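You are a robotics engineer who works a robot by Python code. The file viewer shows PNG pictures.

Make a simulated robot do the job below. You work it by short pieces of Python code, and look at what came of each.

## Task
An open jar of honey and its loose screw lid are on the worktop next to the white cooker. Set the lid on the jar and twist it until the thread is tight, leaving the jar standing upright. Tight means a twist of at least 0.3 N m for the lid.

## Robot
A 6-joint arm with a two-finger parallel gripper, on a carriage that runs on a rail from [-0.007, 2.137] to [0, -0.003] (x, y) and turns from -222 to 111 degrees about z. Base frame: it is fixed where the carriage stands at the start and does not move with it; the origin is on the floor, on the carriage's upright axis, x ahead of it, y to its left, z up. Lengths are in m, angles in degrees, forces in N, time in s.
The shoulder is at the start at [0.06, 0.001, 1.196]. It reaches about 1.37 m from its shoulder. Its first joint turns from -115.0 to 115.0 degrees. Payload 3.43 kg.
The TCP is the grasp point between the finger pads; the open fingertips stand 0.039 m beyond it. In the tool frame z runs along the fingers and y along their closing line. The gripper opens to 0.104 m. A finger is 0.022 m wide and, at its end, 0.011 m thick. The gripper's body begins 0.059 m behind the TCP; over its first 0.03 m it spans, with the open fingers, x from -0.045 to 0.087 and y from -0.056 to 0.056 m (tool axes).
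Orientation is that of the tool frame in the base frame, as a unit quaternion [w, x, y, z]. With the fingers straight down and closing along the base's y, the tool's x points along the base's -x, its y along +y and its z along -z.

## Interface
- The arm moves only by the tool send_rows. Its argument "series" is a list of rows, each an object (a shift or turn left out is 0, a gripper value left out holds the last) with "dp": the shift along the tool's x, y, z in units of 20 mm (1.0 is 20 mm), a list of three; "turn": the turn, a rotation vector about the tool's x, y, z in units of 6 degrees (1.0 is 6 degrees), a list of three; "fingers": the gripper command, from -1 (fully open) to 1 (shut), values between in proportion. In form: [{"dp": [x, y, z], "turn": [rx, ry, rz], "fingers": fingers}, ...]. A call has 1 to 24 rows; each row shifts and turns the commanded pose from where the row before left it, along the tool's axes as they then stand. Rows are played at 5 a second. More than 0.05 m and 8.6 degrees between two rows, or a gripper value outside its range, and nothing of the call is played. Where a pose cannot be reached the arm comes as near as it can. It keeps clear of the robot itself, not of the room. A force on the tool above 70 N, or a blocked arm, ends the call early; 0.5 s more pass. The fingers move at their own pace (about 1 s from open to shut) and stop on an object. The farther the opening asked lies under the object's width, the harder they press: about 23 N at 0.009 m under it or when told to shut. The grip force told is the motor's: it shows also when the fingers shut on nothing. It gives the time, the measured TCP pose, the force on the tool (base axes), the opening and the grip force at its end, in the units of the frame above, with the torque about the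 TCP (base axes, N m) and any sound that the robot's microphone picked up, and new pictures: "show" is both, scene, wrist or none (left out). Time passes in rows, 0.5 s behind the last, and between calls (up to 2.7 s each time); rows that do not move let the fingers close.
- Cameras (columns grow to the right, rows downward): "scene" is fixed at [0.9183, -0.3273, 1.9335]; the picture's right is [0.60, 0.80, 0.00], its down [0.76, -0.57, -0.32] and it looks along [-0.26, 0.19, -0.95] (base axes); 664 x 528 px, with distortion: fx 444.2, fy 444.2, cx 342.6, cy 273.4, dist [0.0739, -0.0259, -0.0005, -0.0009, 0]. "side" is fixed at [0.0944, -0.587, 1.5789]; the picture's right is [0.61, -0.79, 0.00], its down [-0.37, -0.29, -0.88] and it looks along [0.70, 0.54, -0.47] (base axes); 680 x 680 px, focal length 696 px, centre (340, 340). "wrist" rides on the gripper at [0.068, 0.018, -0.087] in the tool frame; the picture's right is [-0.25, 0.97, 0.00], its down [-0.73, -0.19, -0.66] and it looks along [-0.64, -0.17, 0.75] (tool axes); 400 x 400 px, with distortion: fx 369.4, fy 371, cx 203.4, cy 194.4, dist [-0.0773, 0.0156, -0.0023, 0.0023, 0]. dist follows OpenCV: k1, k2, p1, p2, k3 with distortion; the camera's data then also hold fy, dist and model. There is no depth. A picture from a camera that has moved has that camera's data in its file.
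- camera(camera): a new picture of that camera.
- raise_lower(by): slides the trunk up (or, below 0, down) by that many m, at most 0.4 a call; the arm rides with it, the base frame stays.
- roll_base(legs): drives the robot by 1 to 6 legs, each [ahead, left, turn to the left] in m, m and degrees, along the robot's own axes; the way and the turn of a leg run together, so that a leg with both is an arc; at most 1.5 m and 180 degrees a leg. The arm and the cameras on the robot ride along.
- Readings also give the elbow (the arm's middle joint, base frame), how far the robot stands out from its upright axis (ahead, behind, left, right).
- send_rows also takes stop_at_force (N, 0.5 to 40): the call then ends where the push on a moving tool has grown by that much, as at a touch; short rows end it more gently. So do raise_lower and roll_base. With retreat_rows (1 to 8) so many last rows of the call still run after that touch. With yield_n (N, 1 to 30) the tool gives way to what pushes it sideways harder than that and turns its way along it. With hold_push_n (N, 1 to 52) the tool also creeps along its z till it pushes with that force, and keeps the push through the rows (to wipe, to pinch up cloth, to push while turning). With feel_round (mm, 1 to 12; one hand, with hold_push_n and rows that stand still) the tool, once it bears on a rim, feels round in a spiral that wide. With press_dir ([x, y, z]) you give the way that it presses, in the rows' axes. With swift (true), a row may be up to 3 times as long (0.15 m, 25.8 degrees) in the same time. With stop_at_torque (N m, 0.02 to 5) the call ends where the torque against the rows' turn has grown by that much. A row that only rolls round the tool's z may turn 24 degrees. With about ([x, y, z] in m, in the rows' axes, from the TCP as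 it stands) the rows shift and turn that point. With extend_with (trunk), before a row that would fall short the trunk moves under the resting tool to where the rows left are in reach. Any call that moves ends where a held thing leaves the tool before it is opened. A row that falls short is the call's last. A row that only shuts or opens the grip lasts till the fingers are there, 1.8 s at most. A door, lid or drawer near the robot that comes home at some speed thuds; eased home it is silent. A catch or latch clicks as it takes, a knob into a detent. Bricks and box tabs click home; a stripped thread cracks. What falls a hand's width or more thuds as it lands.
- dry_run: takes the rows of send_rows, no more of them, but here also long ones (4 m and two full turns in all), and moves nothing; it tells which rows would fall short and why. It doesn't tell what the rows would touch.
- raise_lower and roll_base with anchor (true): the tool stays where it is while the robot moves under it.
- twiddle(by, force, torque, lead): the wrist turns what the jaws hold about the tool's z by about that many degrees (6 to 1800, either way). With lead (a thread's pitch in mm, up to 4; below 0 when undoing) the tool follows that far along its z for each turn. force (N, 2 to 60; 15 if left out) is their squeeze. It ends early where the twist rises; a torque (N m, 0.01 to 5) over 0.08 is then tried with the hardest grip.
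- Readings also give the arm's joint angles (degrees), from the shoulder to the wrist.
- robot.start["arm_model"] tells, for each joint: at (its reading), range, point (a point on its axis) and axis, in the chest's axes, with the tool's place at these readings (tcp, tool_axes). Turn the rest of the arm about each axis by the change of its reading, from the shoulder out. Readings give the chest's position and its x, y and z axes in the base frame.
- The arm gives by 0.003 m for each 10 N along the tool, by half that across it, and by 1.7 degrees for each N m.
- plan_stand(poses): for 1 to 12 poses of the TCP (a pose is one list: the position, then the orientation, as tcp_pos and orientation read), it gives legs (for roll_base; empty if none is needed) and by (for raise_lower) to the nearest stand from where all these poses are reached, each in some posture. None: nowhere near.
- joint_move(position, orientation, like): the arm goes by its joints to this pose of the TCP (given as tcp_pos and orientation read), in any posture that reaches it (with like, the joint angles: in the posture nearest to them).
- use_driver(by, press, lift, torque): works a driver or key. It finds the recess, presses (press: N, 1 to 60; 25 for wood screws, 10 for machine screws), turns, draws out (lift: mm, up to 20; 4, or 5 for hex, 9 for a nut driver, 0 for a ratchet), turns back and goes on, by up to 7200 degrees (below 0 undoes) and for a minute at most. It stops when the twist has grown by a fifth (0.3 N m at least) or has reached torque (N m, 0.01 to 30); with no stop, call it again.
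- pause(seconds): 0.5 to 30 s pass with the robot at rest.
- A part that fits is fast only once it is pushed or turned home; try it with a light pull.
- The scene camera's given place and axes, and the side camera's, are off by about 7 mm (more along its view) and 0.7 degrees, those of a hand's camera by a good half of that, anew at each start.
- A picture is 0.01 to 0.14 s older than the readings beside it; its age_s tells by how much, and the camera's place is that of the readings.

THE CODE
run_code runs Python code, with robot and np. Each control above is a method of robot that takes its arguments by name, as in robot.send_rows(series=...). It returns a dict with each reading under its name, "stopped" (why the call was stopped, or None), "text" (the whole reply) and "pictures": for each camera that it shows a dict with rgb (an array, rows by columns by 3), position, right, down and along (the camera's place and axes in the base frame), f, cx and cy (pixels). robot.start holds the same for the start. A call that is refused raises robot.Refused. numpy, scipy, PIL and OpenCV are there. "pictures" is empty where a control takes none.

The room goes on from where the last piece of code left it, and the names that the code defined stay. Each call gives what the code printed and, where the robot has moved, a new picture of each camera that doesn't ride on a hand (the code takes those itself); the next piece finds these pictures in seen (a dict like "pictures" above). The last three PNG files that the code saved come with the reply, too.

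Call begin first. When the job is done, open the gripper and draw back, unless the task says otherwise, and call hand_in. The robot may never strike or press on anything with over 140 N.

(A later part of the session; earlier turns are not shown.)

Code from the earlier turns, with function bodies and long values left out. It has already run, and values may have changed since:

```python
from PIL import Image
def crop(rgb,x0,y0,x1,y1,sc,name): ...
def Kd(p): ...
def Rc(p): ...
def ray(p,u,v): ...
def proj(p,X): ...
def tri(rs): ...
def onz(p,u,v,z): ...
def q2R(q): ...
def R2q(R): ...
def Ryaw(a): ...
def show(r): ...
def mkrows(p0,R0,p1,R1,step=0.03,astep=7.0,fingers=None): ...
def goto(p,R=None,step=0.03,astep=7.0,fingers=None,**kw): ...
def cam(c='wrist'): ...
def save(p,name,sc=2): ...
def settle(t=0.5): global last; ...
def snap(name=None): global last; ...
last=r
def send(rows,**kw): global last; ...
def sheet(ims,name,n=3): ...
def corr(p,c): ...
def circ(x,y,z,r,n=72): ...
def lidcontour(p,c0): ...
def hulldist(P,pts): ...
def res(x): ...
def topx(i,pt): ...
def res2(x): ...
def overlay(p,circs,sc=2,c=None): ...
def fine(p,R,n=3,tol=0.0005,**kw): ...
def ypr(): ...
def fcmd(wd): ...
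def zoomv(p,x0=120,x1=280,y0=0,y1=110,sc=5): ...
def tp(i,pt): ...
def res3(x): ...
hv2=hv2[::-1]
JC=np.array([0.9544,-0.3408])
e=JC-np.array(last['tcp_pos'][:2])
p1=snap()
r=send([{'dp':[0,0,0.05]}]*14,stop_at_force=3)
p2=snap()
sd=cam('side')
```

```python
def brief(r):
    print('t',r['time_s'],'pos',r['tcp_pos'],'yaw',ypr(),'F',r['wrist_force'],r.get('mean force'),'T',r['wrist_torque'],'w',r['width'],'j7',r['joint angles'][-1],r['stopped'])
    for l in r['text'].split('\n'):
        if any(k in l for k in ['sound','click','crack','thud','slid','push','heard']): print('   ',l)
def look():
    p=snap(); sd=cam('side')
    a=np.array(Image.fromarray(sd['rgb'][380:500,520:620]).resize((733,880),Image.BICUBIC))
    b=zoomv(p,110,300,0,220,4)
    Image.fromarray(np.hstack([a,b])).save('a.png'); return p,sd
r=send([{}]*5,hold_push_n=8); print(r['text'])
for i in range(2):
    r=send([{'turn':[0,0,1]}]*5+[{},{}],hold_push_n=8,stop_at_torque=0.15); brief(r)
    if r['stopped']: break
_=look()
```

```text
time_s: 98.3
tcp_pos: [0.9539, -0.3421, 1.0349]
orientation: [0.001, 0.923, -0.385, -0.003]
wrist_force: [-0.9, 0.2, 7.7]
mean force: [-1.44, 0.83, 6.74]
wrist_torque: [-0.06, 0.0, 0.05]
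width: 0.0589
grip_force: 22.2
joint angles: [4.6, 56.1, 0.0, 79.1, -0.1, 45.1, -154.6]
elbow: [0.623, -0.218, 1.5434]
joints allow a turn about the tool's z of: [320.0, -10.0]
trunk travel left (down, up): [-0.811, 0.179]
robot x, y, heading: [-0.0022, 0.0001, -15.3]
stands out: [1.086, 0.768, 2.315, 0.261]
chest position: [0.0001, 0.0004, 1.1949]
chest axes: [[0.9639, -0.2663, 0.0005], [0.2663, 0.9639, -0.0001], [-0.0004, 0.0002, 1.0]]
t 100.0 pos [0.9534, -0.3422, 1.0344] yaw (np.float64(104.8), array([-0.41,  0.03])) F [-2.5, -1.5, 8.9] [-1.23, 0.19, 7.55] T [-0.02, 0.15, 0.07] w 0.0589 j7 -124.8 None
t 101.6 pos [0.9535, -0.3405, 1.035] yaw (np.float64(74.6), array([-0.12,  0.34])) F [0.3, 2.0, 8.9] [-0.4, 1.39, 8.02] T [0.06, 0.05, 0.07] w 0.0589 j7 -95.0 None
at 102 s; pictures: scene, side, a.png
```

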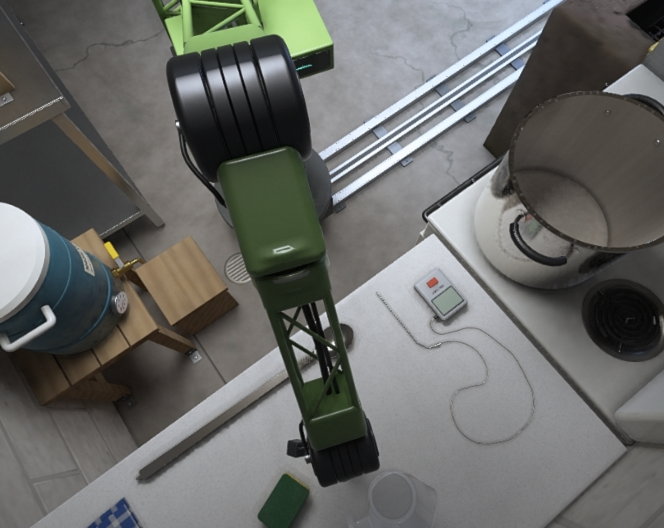

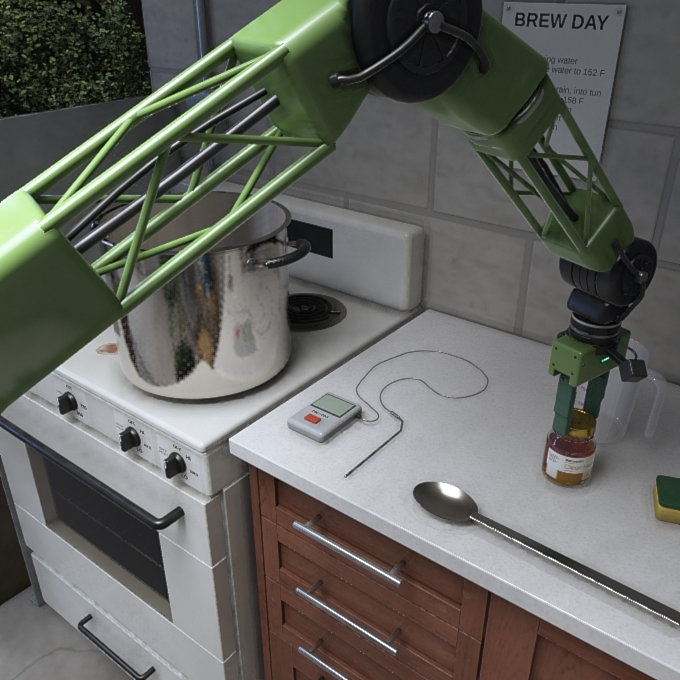

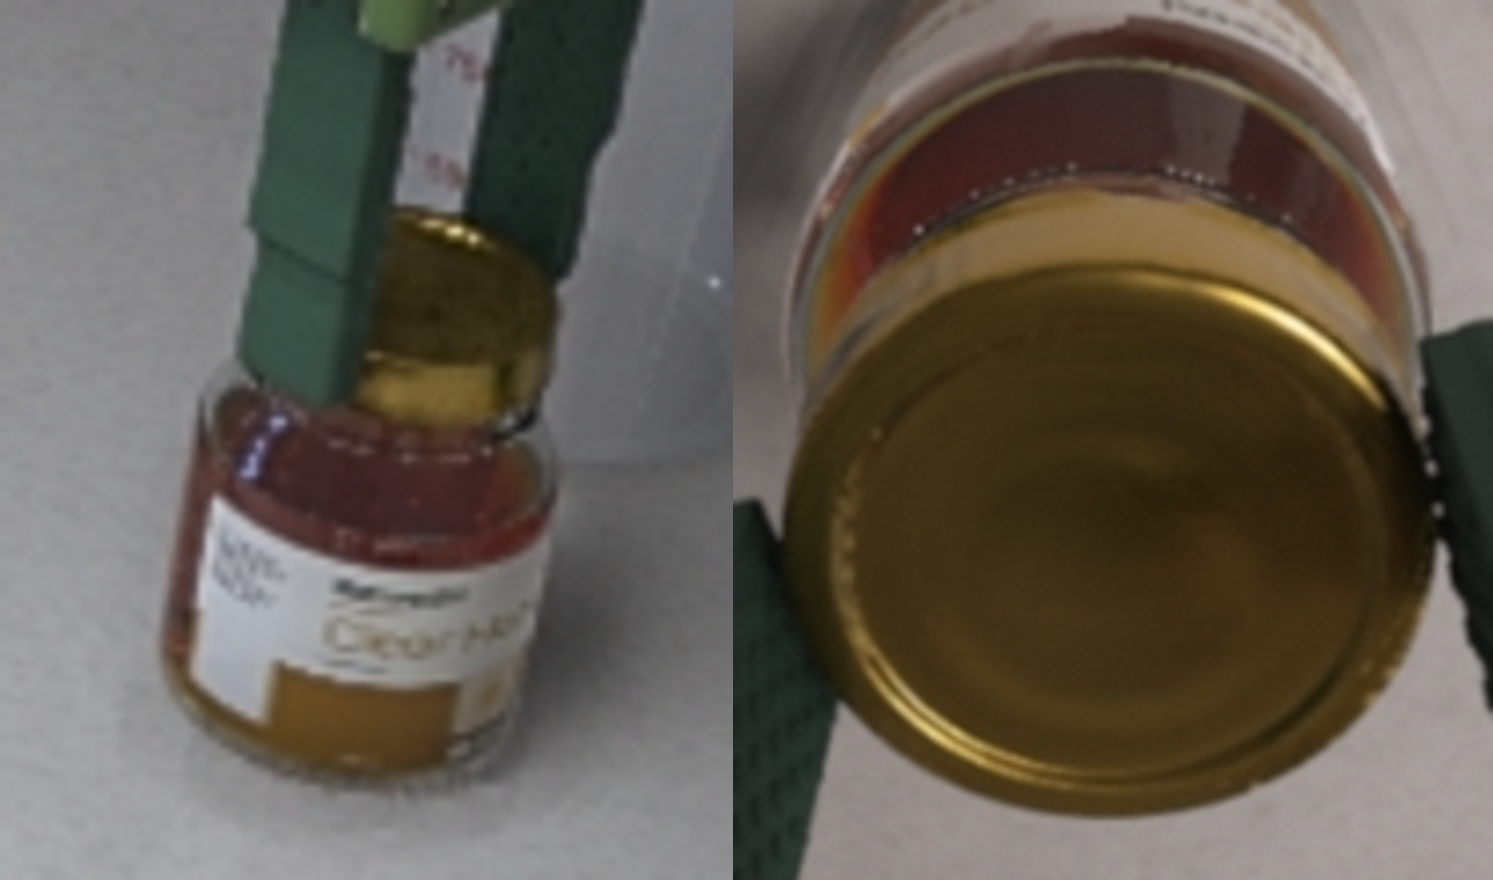

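```python
strip=[]
def sidez():
    sd=cam('side'); return np.array(Image.fromarray(sd['rgb'][395:495,530:610]).resize((400,500),Image.BICUBIC))
for i in range(4):
    r=send([{'turn':[0,0,1]}]*5+[{},{}],hold_push_n=12,stop_at_torque=0.15); brief(r); strip.append(sidez())
    if r['stopped']: break
sheet(strip,'b.png',4)
_=look()
```

```text
t 103.2 pos [0.9533, -0.3405, 1.0346] yaw (np.float64(45.0), array([-0.03,  0.36])) F [0.7, 1.5, 13.2] [-0.47, 1.84, 11.5] T [0.06, 0.08, 0.04] w 0.0589 j7 -65.3 None
t 104.8 pos [0.9538, -0.3413, 1.0332] yaw (np.float64(14.8), array([-0.17,  0.44])) F [-1.3, 3.3, 12.7] [-0.85, 3.6, 11.47] T [0.14, 0.08, 0.04] w 0.0589 j7 -35.4 None
t 106.4 pos [0.9542, -0.3418, 1.0328] yaw (np.float64(-15.1), array([0.14, 0.21])) F [-0.7, 2.0, 11.2] [-0.52, 1.95, 12.41] T [0.1, -0.05, 0.04] w 0.0589 j7 -5.2 None
t 108.0 pos [0.9532, -0.3427, 1.0328] yaw (np.float64(-45.0), array([0.09, 0.21])) F [1.3, 1.0, 11.1] [2.3, 0.83, 11.52] T [0.05, -0.17, 0.09] w 0.0589 j7 24.7 None
at 108 s; pictures: scene, side, b.png, a.png
```

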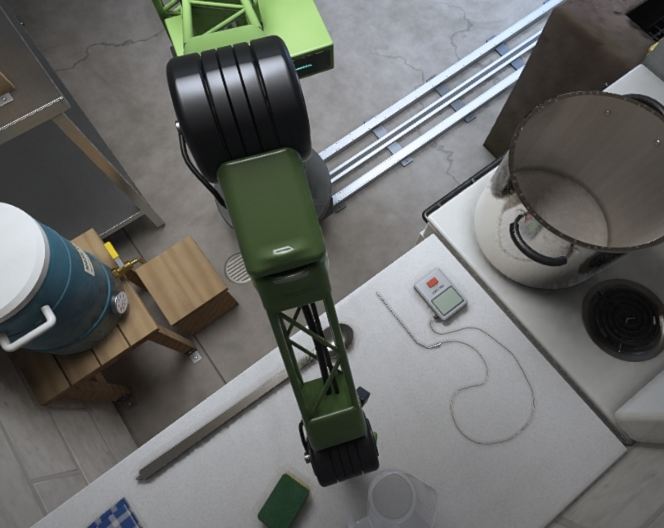

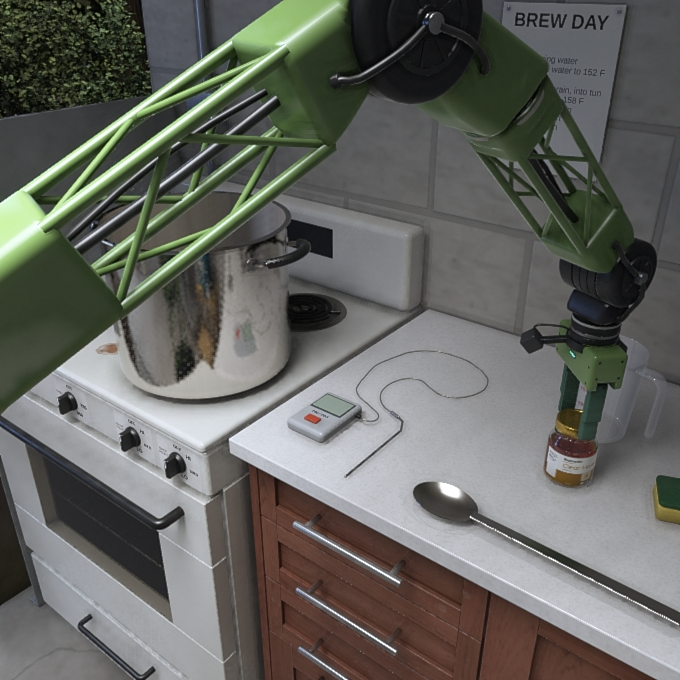

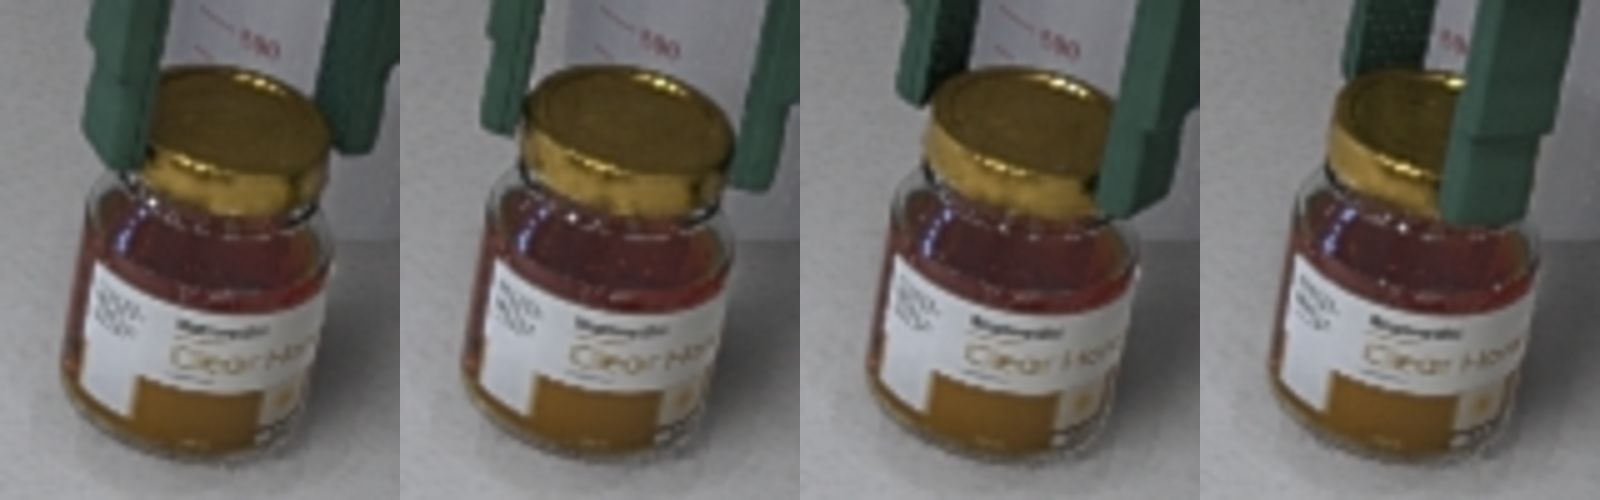

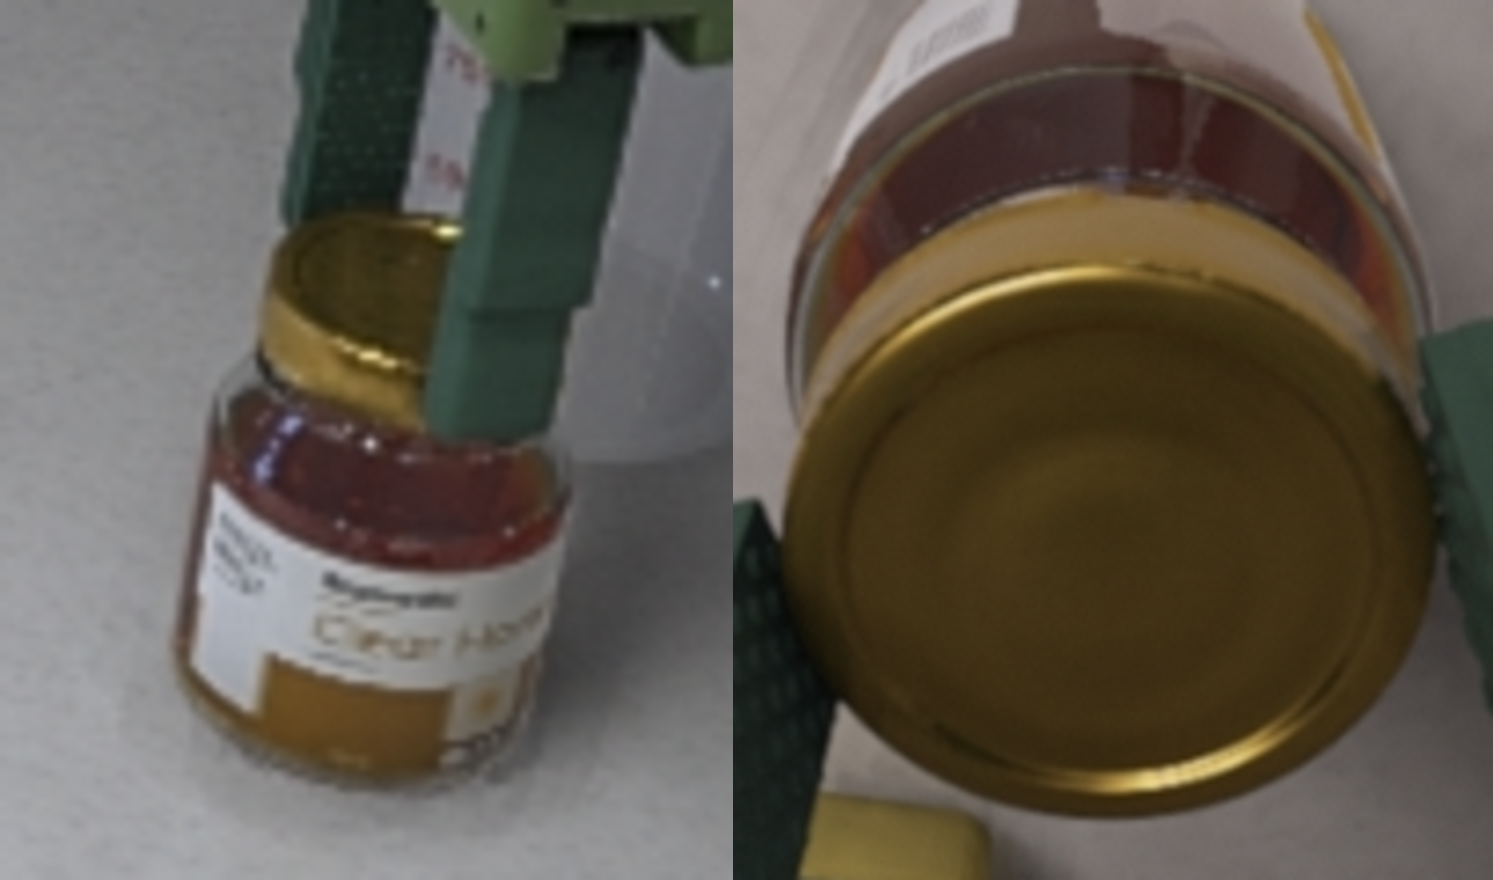

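```python
strip=[]
r=send([{}]*4,hold_push_n=18); brief(r)
for i in range(4):
    r=send([{'turn':[0,0,1]}]*5+[{},{}],hold_push_n=18,stop_at_torque=0.15); brief(r); strip.append(sidez())
    if r['stopped'] or r['wrist_torque'][2]>0.17: break
sheet(strip,'b.png',4)
_=look()
```

```text
t 109.0 pos [0.9531, -0.3427, 1.0328] yaw (np.float64(-45.0), array([0.09, 0.21])) F [2.2, 1.8, 17.8] [1.86, 1.06, 16.55] T [0.02, -0.11, 0.03] w 0.0589 j7 24.7 None
t 110.7 pos [0.9536, -0.3424, 1.0324] yaw (np.float64(-74.9), array([0.12, 0.34])) F [1.2, 0.6, 16.0] [2.08, 1.27, 17.72] T [0.06, -0.17, 0.04] w 0.0589 j7 54.8 None
t 112.3 pos [0.9558, -0.3424, 1.0327] yaw (np.float64(-105.1), array([0.2, 0.3])) F [1.8, 1.2, 18.4] [2.16, 0.73, 18.04] T [-0.03, -0.09, 0.06] w 0.0589 j7 84.7 None
t 114.1 pos [0.956, -0.3437, 1.0317] yaw (np.float64(-134.6), array([0.21, 0.09])) F [-1.8, -0.1, 3.2] [1.0, -0.02, 17.33] T [0.03, 0.05, 0.03] w 0.0589 j7 114.4 stopped in row 7: the torque grew by the amount asked; the commanded pose is now the measured one
at 114 s; pictures: scene, side, b.png, a.png
```

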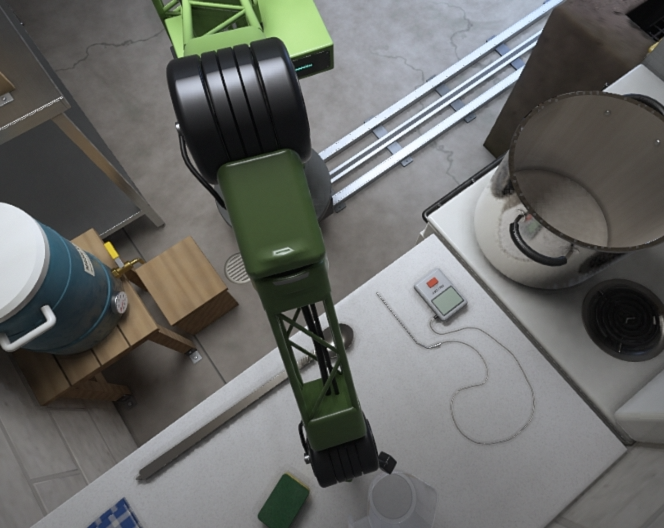

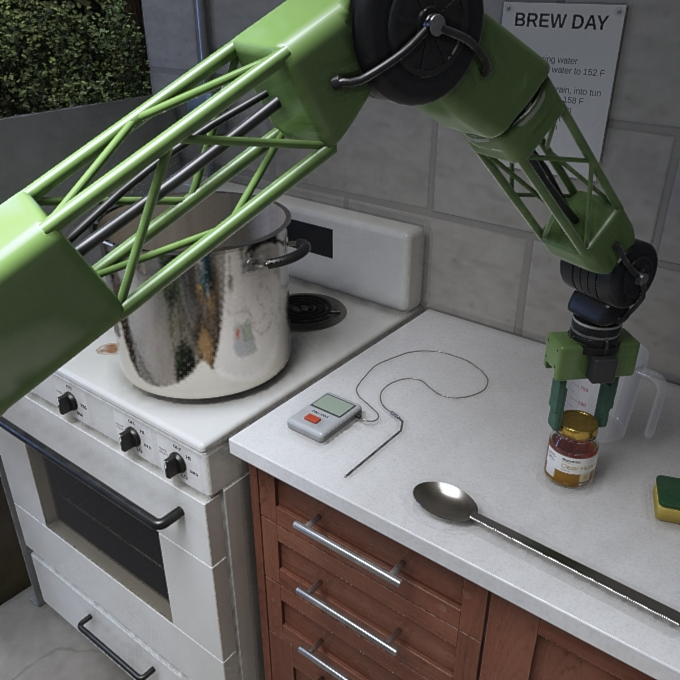

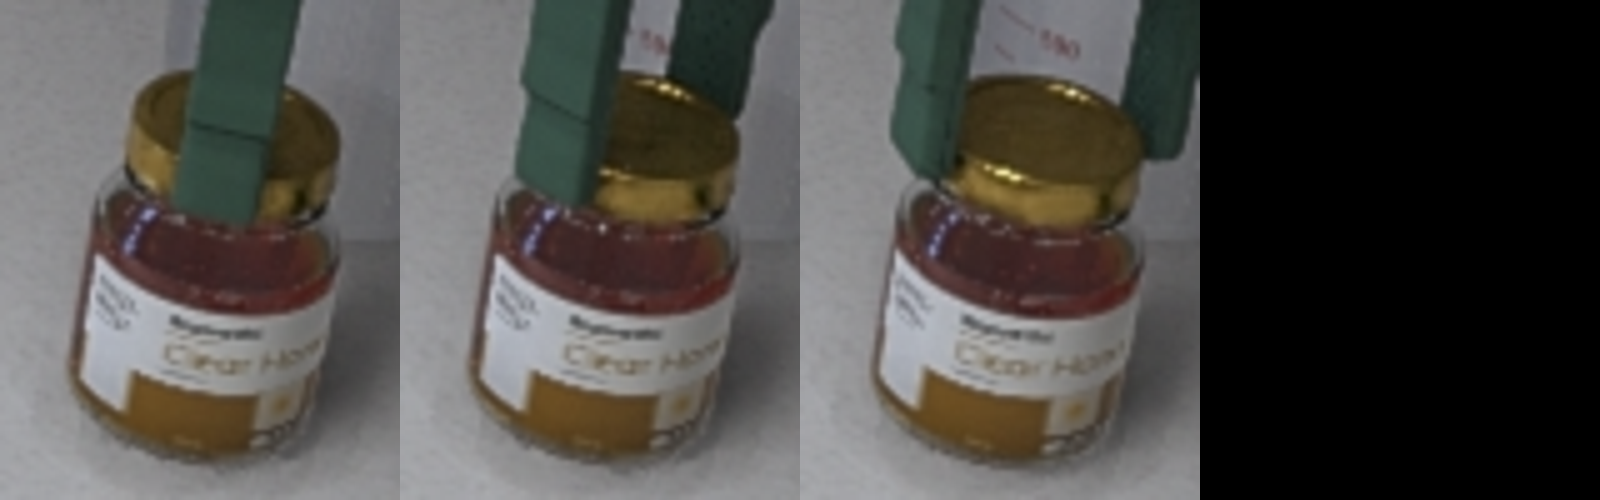

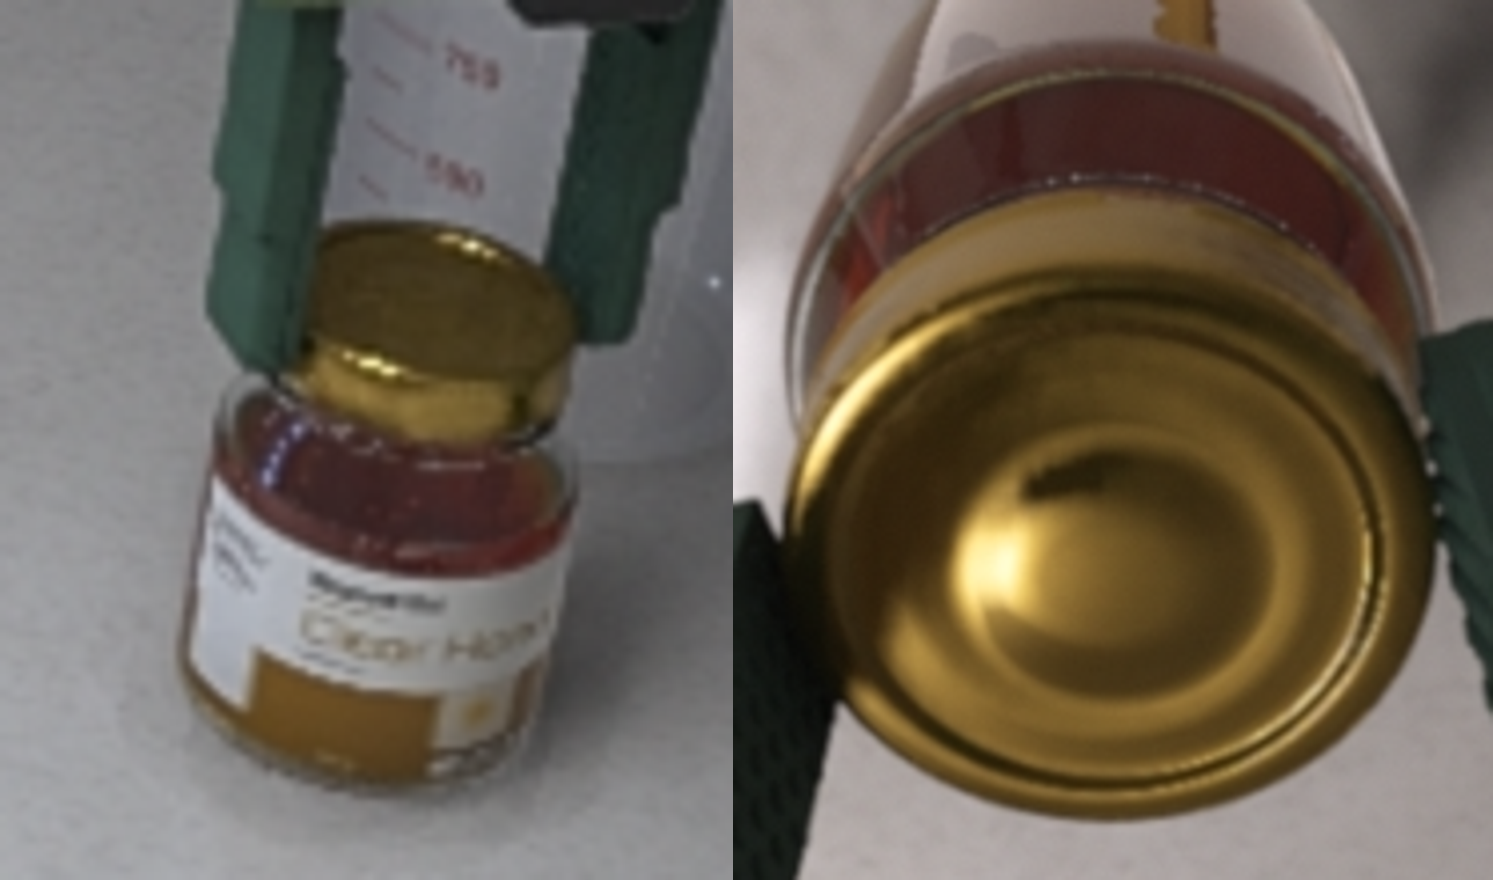

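```python
strip=[sidez()]
for F in (15,24,32):
    r=send([{}]*5,hold_push_n=F); brief(r)
    if r['tcp_pos'][2]<1.0295: break
strip.append(sidez())
if last['tcp_pos'][2]>=1.0295:
    for i in range(6):
        r=send([{'turn':[0,0,0.25]}]*2+[{},{}],hold_push_n=32); brief(r); strip.append(sidez())
        if r['stopped'] or r['wrist_torque'][2]>0.45 or r['tcp_pos'][2]<1.029: break
sheet(strip,'b.png',4)
_=look()
```

```text
t 115.3 pos [0.956, -0.3437, 1.0316] yaw (np.float64(-134.6), array([ 0.26, -0.02])) F [-1.2, 0.9, 15.7] [-0.75, 0.3, 11.85] T [0.06, 0.11, 0.03] w 0.0589 j7 114.4 None
t 116.5 pos [0.956, -0.3437, 1.0316] yaw (np.float64(-134.6), array([ 0.26, -0.02])) F [-1.6, 1.7, 24.0] [-1.06, 0.14, 21.89] T [0.03, 0.1, 0.08] w 0.0589 j7 114.4 None
t 117.9 pos [0.9542, -0.3428, 1.0288] yaw (np.float64(-134.6), array([0.36, 0.03])) F [-1.7, 1.1, 26.8] [-1.48, 0.57, 27.57] T [0.04, 0.07, 0.03] w 0.0589 j7 114.5 None
at 118 s; pictures: scene, side, b.png, a.png
```

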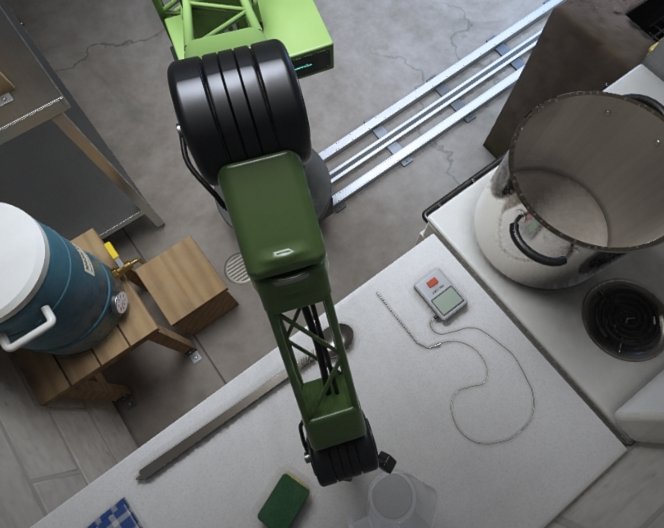

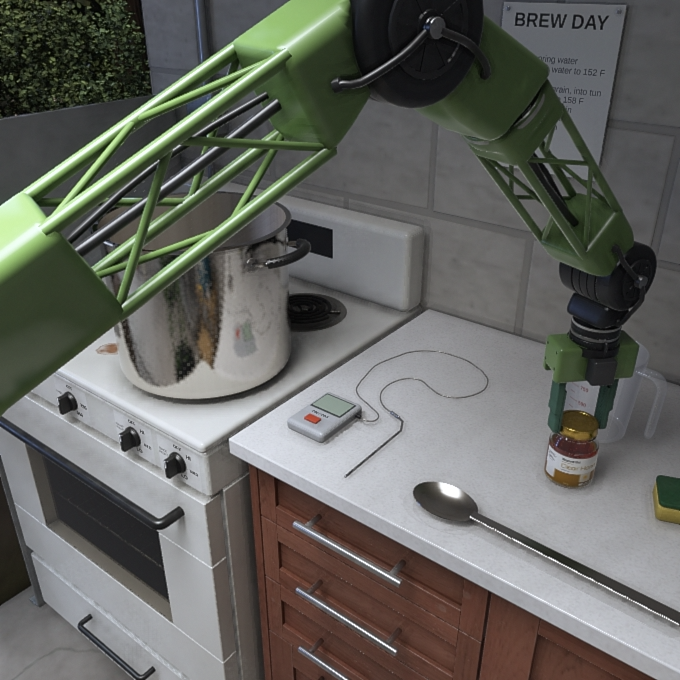

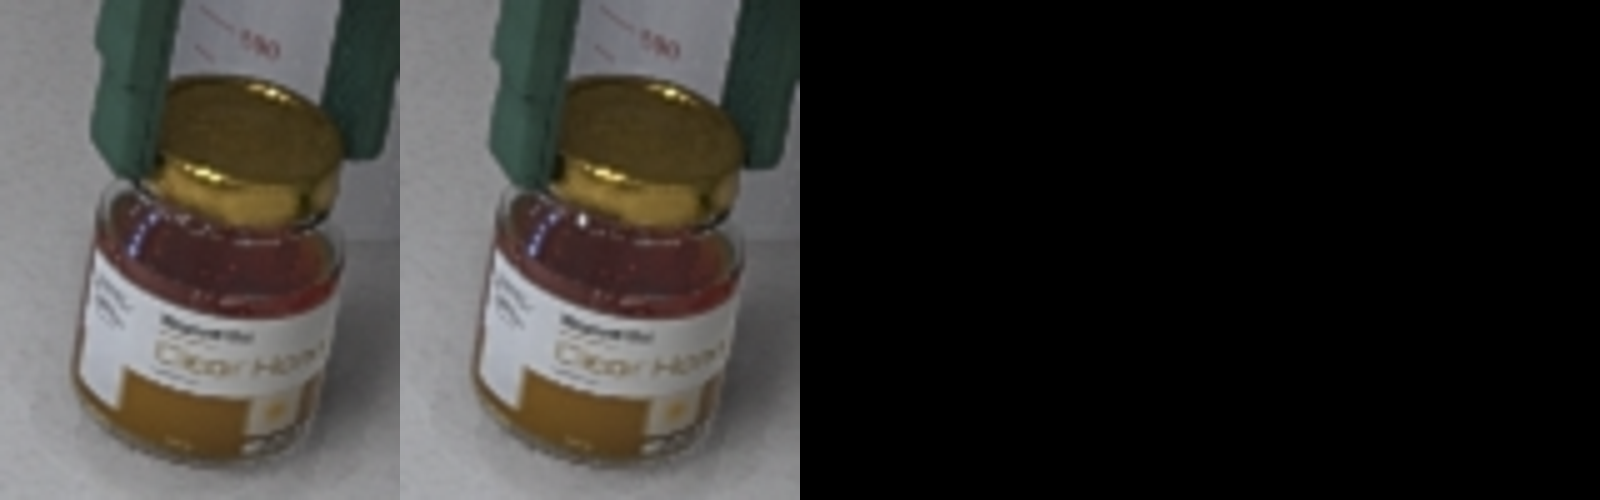

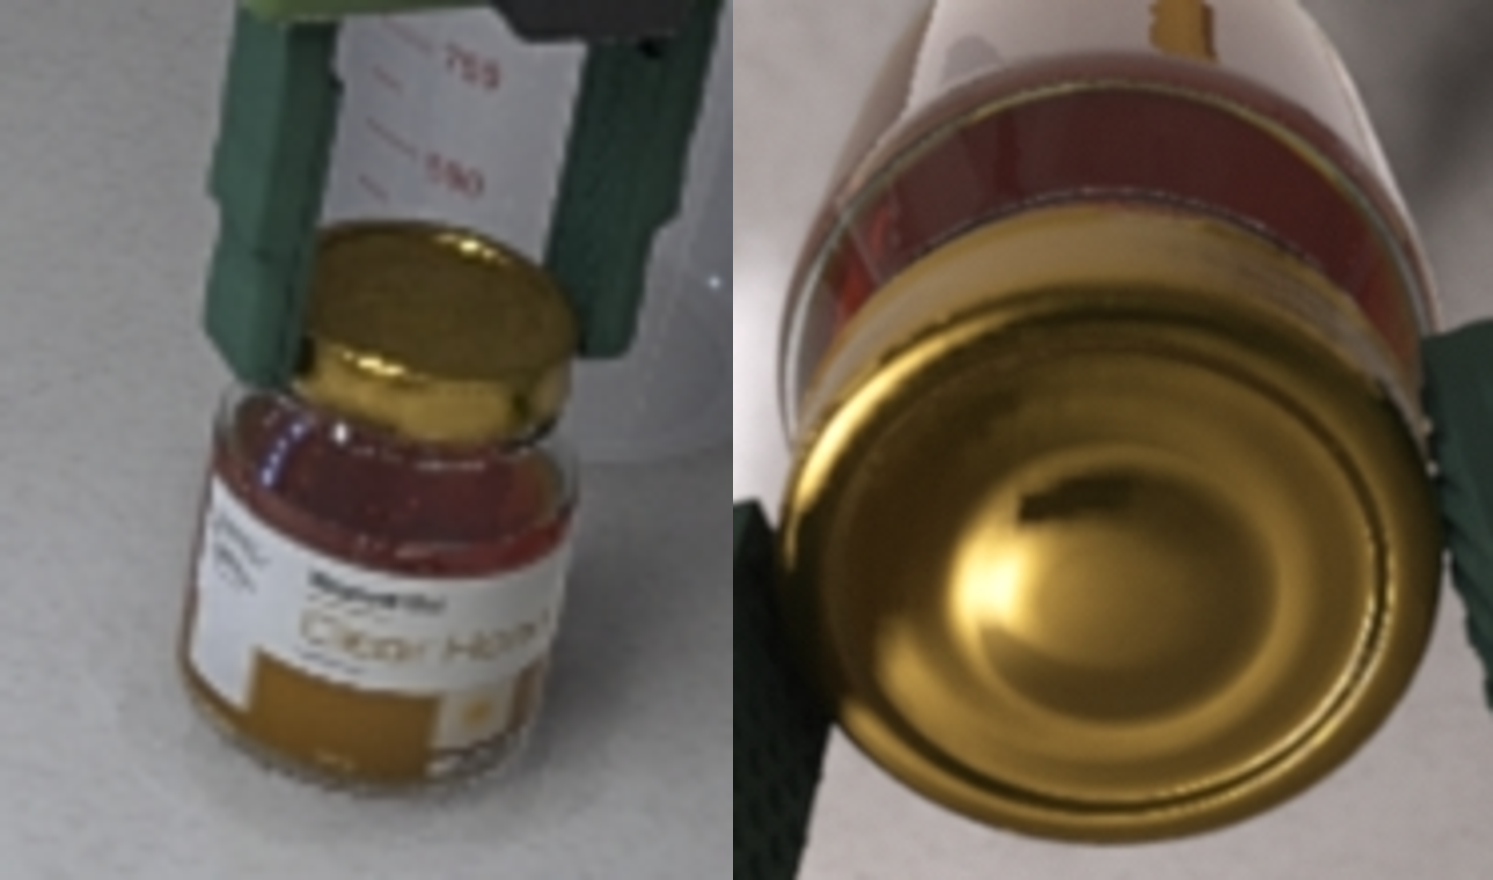

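```python
r=send([{}]*5,hold_push_n=22); brief(r)
strip=[sidez()]
for i in range(5):
    r=send([{'turn':[0,0,0.25]}]*2+[{},{}],hold_push_n=22); brief(r); strip.append(sidez())
    if r['stopped'] or r['wrist_torque'][2]>0.45 or r['tcp_pos'][2]<1.0265: break
sheet(strip,'b.png',3)
_=look()
```

```text
t 119.0 pos [0.9542, -0.3428, 1.0287] yaw (np.float64(-134.6), array([0.36, 0.03])) F [-1.1, 0.9, 22.7] [-1.09, 0.45, 23.22] T [-0.01, 0.06, 0.03] w 0.0589 j7 114.4 None
t 120.0 pos [0.9543, -0.3428, 1.0285] yaw (np.float64(-136.8), array([0.21, 0.08])) F [-1.4, 0.4, 22.4] [-1.0, 0.76, 21.69] T [0.02, 0.08, 0.28] w 0.0589 j7 116.6 None
t 121.0 pos [0.9545, -0.3428, 1.0283] yaw (np.float64(-139.9), array([ 0.25, -0.03])) F [-0.3, 0.0, 19.8] [-0.75, 0.11, 21.52] T [0.0, 0.07, 0.2] w 0.0589 j7 119.6 None
t 122.0 pos [0.9561, -0.3425, 1.0271] yaw (np.float64(-142.9), array([0.22, 0.07])) F [2.9, -1.3, 22.3] [-0.19, 0.39, 20.9] T [-0.04, -0.04, 0.2] w 0.0589 j7 122.5 None
t 123.0 pos [0.956, -0.3424, 1.0268] yaw (np.float64(-145.9), array([0.58, 0.06])) F [0.6, -1.3, 22.5] [1.43, -1.58, 22.31] T [-0.03, 0.03, 0.2] w 0.0589 j7 125.6 None
t 124.0 pos [0.9561, -0.3424, 1.0266] yaw (np.float64(-148.9), array([0.66, 0.18])) F [-1.6, -0.7, 20.5] [-0.3, -0.63, 21.49] T [0.01, 0.06, 0.28] w 0.0589 j7 128.5 None
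at 124 s; pictures: scene, side, b.png, a.png
```

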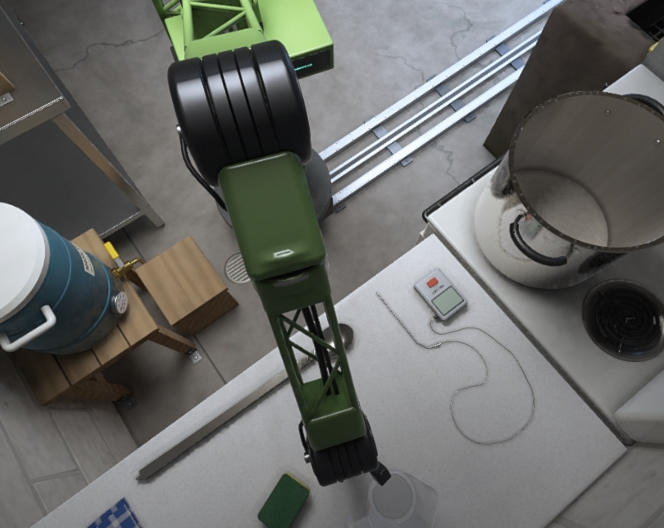

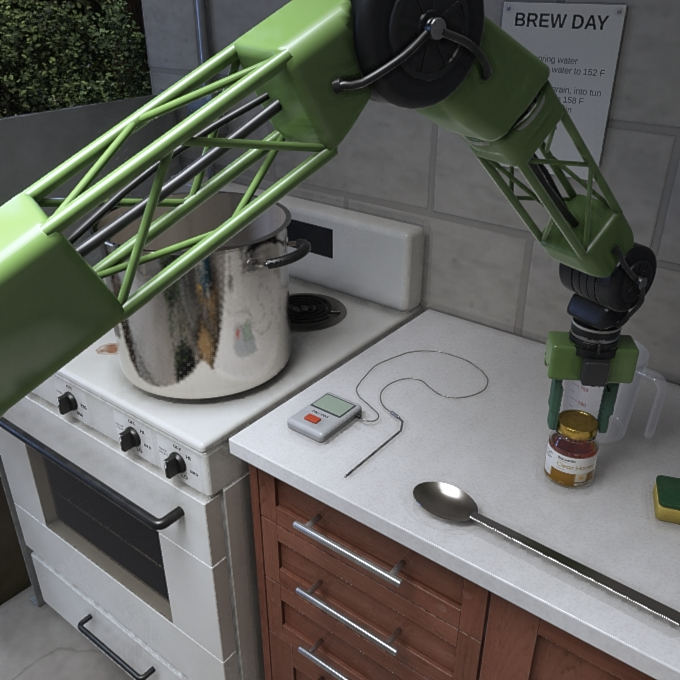

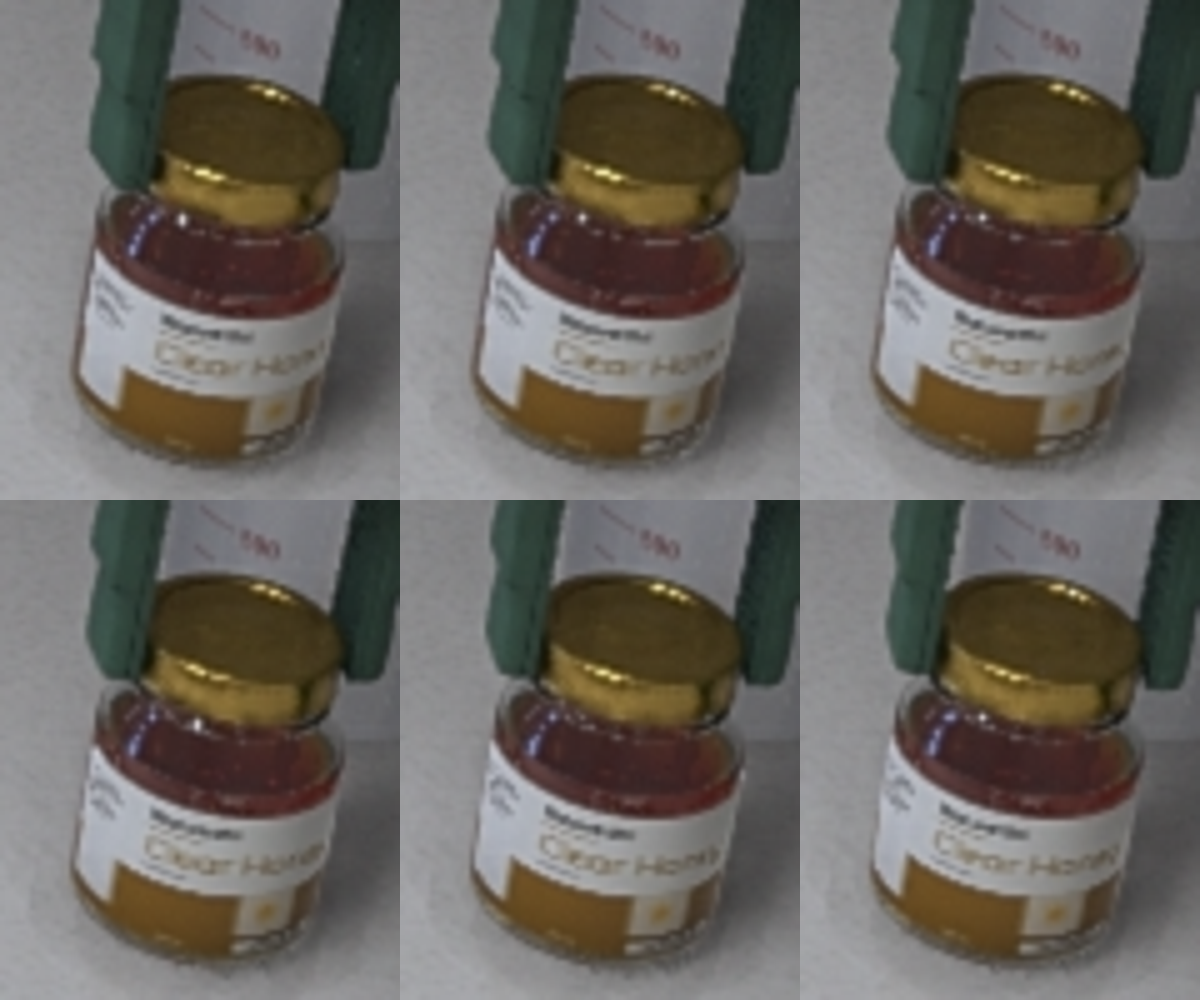

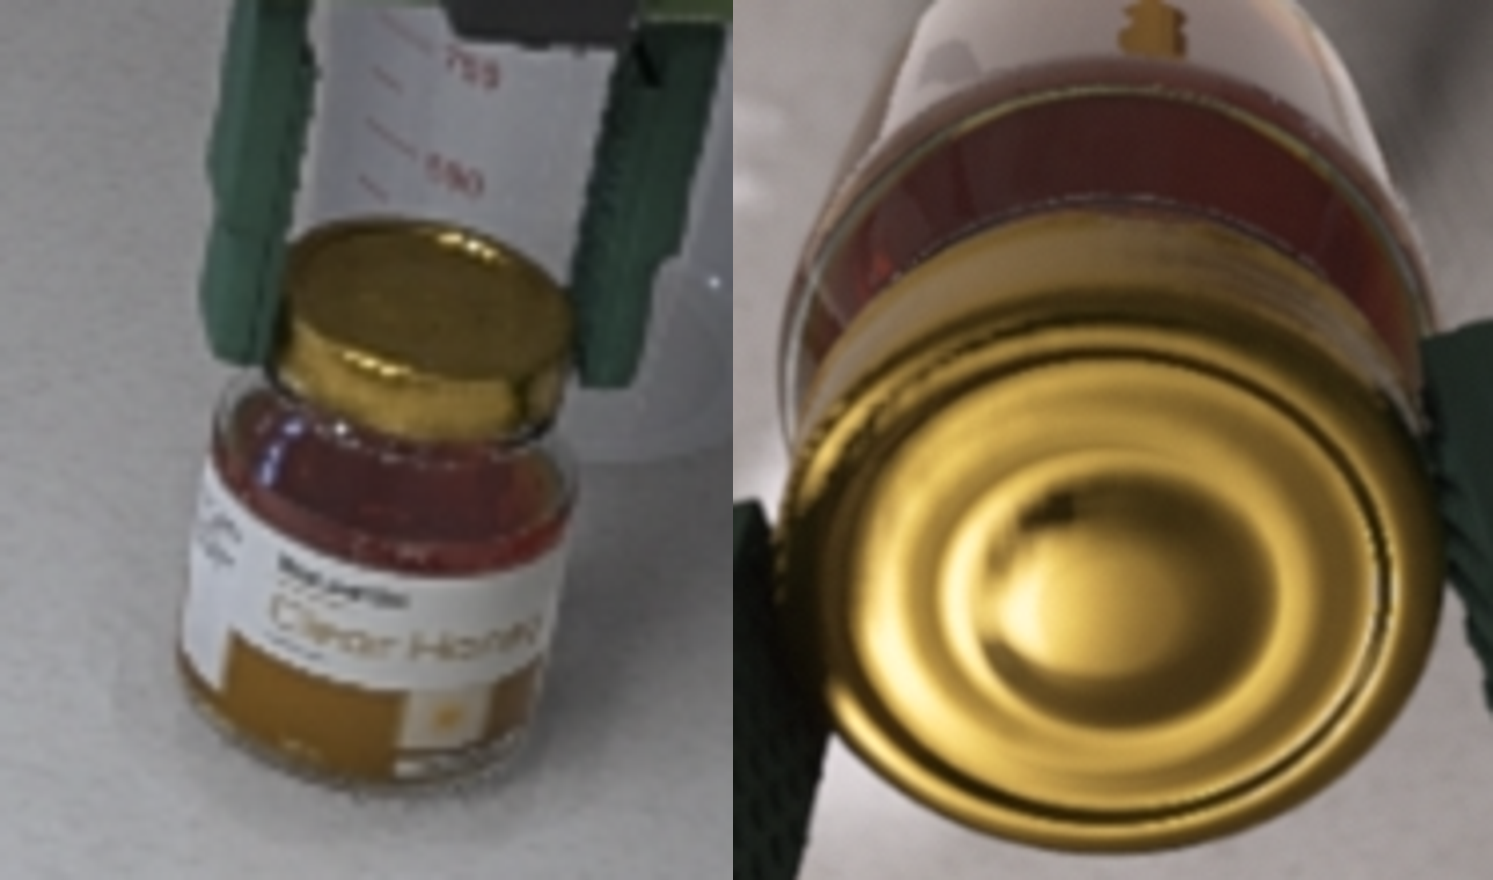

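```python
r=send([{'turn':[0,0,-0.06]},{}],hold_push_n=20); brief(r)
r=send([{}]*8,hold_push_n=2); brief(r)
r=send([{'fingers':fcmd(0.078)},{},{}]); brief(r)
r=send([{'dp':[0,0,-0.4]}]*5+[{}]); brief(r); settle()
hv3=[snap()]; print(last['tcp_pos'],ypr())
for k in range(2):
    send([{'turn':[0,0,-2.5]}]*6+[{}]); settle(); hv3.append(snap()); print(last['tcp_pos'],ypr())
sheet([p['rgb'] for p in hv3],'b.png',3)
_=look()
```

```text
t 124.6 pos [0.9561, -0.3424, 1.0267] yaw (np.float64(-149.0), array([0.69, 0.07])) F [-0.5, 0.6, 20.2] None T [-0.02, 0.03, 0.23] w 0.0589 j7 128.7 None
t 126.4 pos [0.9561, -0.3424, 1.0268] yaw (np.float64(-149.4), array([0.69, 0.07])) F [0.6, 0.4, 1.9] [0.49, -0.71, 4.64] T [-0.13, -0.11, 0.04] w 0.0589 j7 129.1 None
t 127.4 pos [0.9556, -0.3422, 1.0259] yaw (np.float64(-149.5), array([0.16, 0.28])) F [0.0, -0.1, 0.8] [0.21, -0.38, 0.44] T [0.0, 0.02, -0.02] w 0.0776 j7 128.9 None
t 128.8 pos [0.9545, -0.3433, 1.0667] yaw (np.float64(-149.5), array([0.16, 0.28])) F [-0.8, -1.0, -0.2] None T [0.04, -0.03, -0.01] w 0.0776 j7 128.8 None
[0.9546, -0.3435, 1.0665] (np.float64(-149.5), array([0.16, 0.28]))
[0.9555, -0.3438, 1.066] (np.float64(-59.2), array([0.27, 0.24]))
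[0.9558, -0.3435, 1.0658] (np.float64(30.9), array([0.08, 0.14]))
at 134 s; pictures: scene, side, b.png, a.png
```

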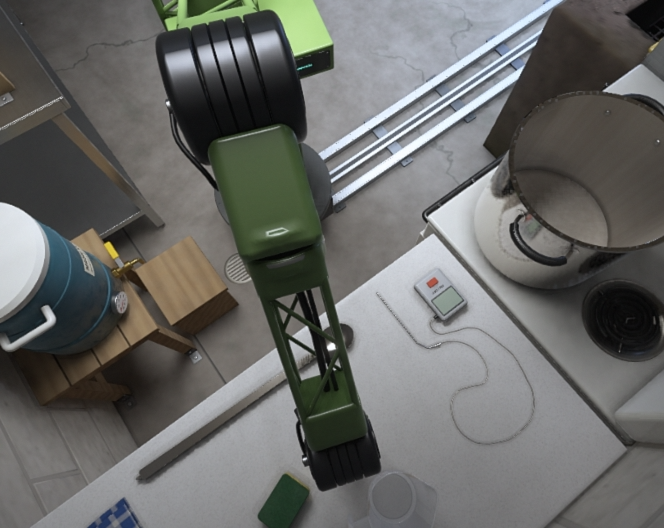

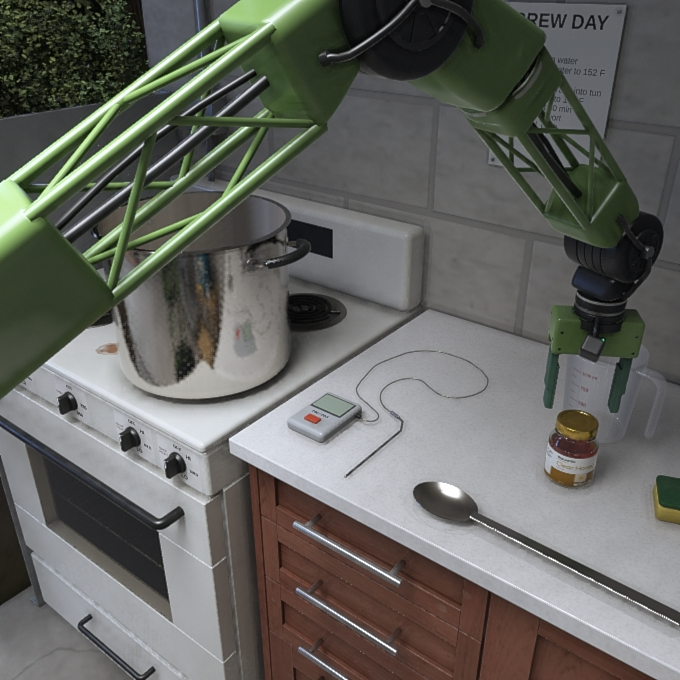

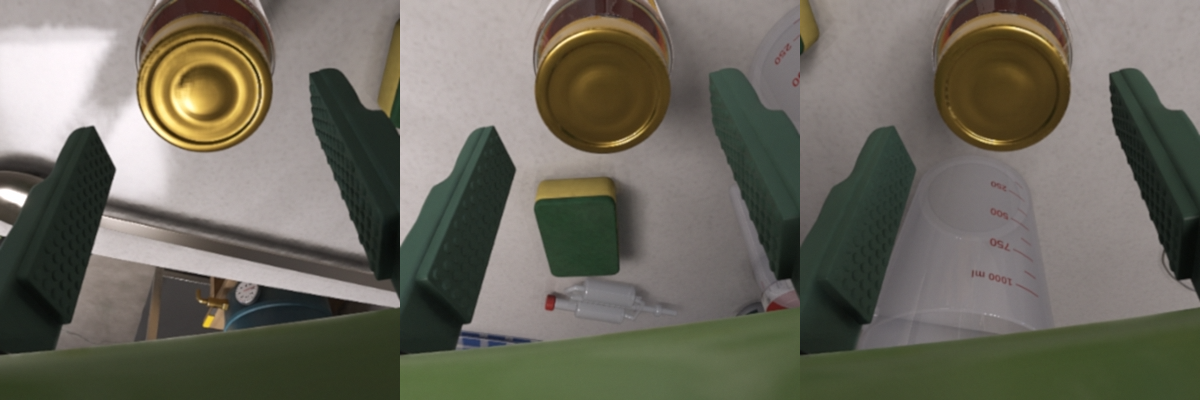

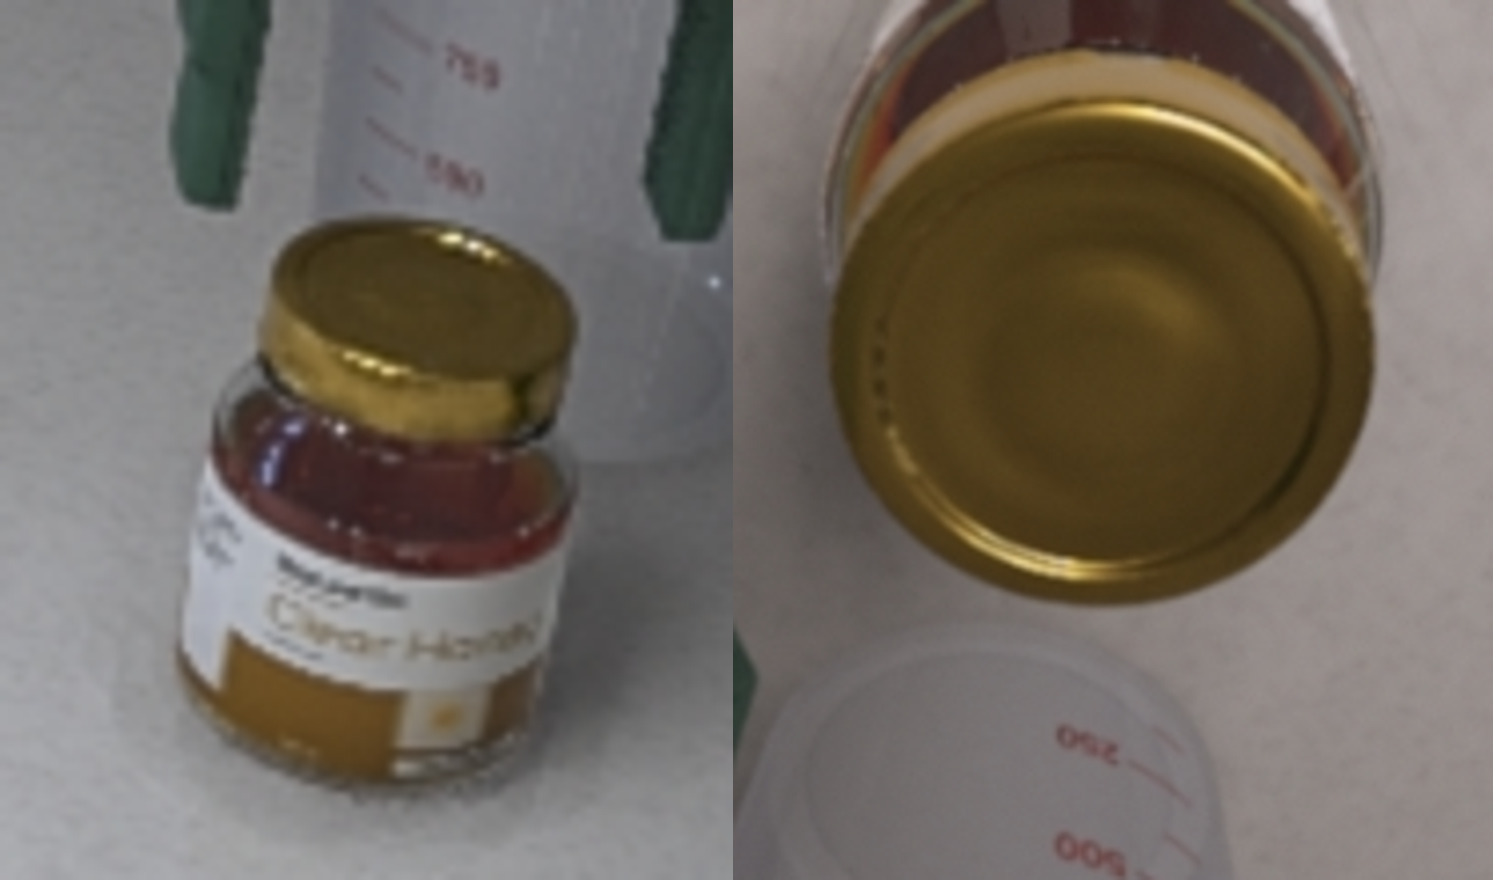

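```python
r=send([{'fingers':fcmd(0.034)},{},{}]); brief(r)
r=send([{'dp':[0,0,0.2]}]*4+[{},{}],stop_at_force=4); brief(r)
r=send([{'dp':[0,0,0.05]}]*12,stop_at_force=3); brief(r)
r=send([{}]*5,hold_push_n=10); brief(r)
_=look()
```

```text
t 134.8 pos [0.9558, -0.3434, 1.0658] yaw (np.float64(30.9), array([0.08, 0.14])) F [-0.5, 0.7, -0.4] [-0.06, -0.03, -0.2] T [0.0, -0.01, -0.01] w 0.0346 j7 -51.1 None
t 136.3 pos [0.9553, -0.3443, 1.0499] yaw (np.float64(30.9), array([0.08, 0.14])) F [0.2, 0.1, -0.7] [0.12, -0.12, 0.01] T [0.0, -0.01, 0.01] w 0.0346 j7 -51.2 None
t 139.0 pos [0.9554, -0.342, 1.0369] yaw (np.float64(30.9), array([0.08, 0.14])) F [-0.1, 0.7, 0.1] None T [0.01, -0.01, -0.01] w 0.0346 j7 -51.1 None
t 140.3 pos [0.9556, -0.3438, 1.0361] yaw (np.float64(30.9), array([0.22, 0.06])) F [-0.2, 0.4, 10.5] [-0.15, 0.38, 8.51] T [0.0, 0.05, 0.02] w 0.0346 j7 -51.1 None
at 140 s; pictures: scene, side, a.png
```

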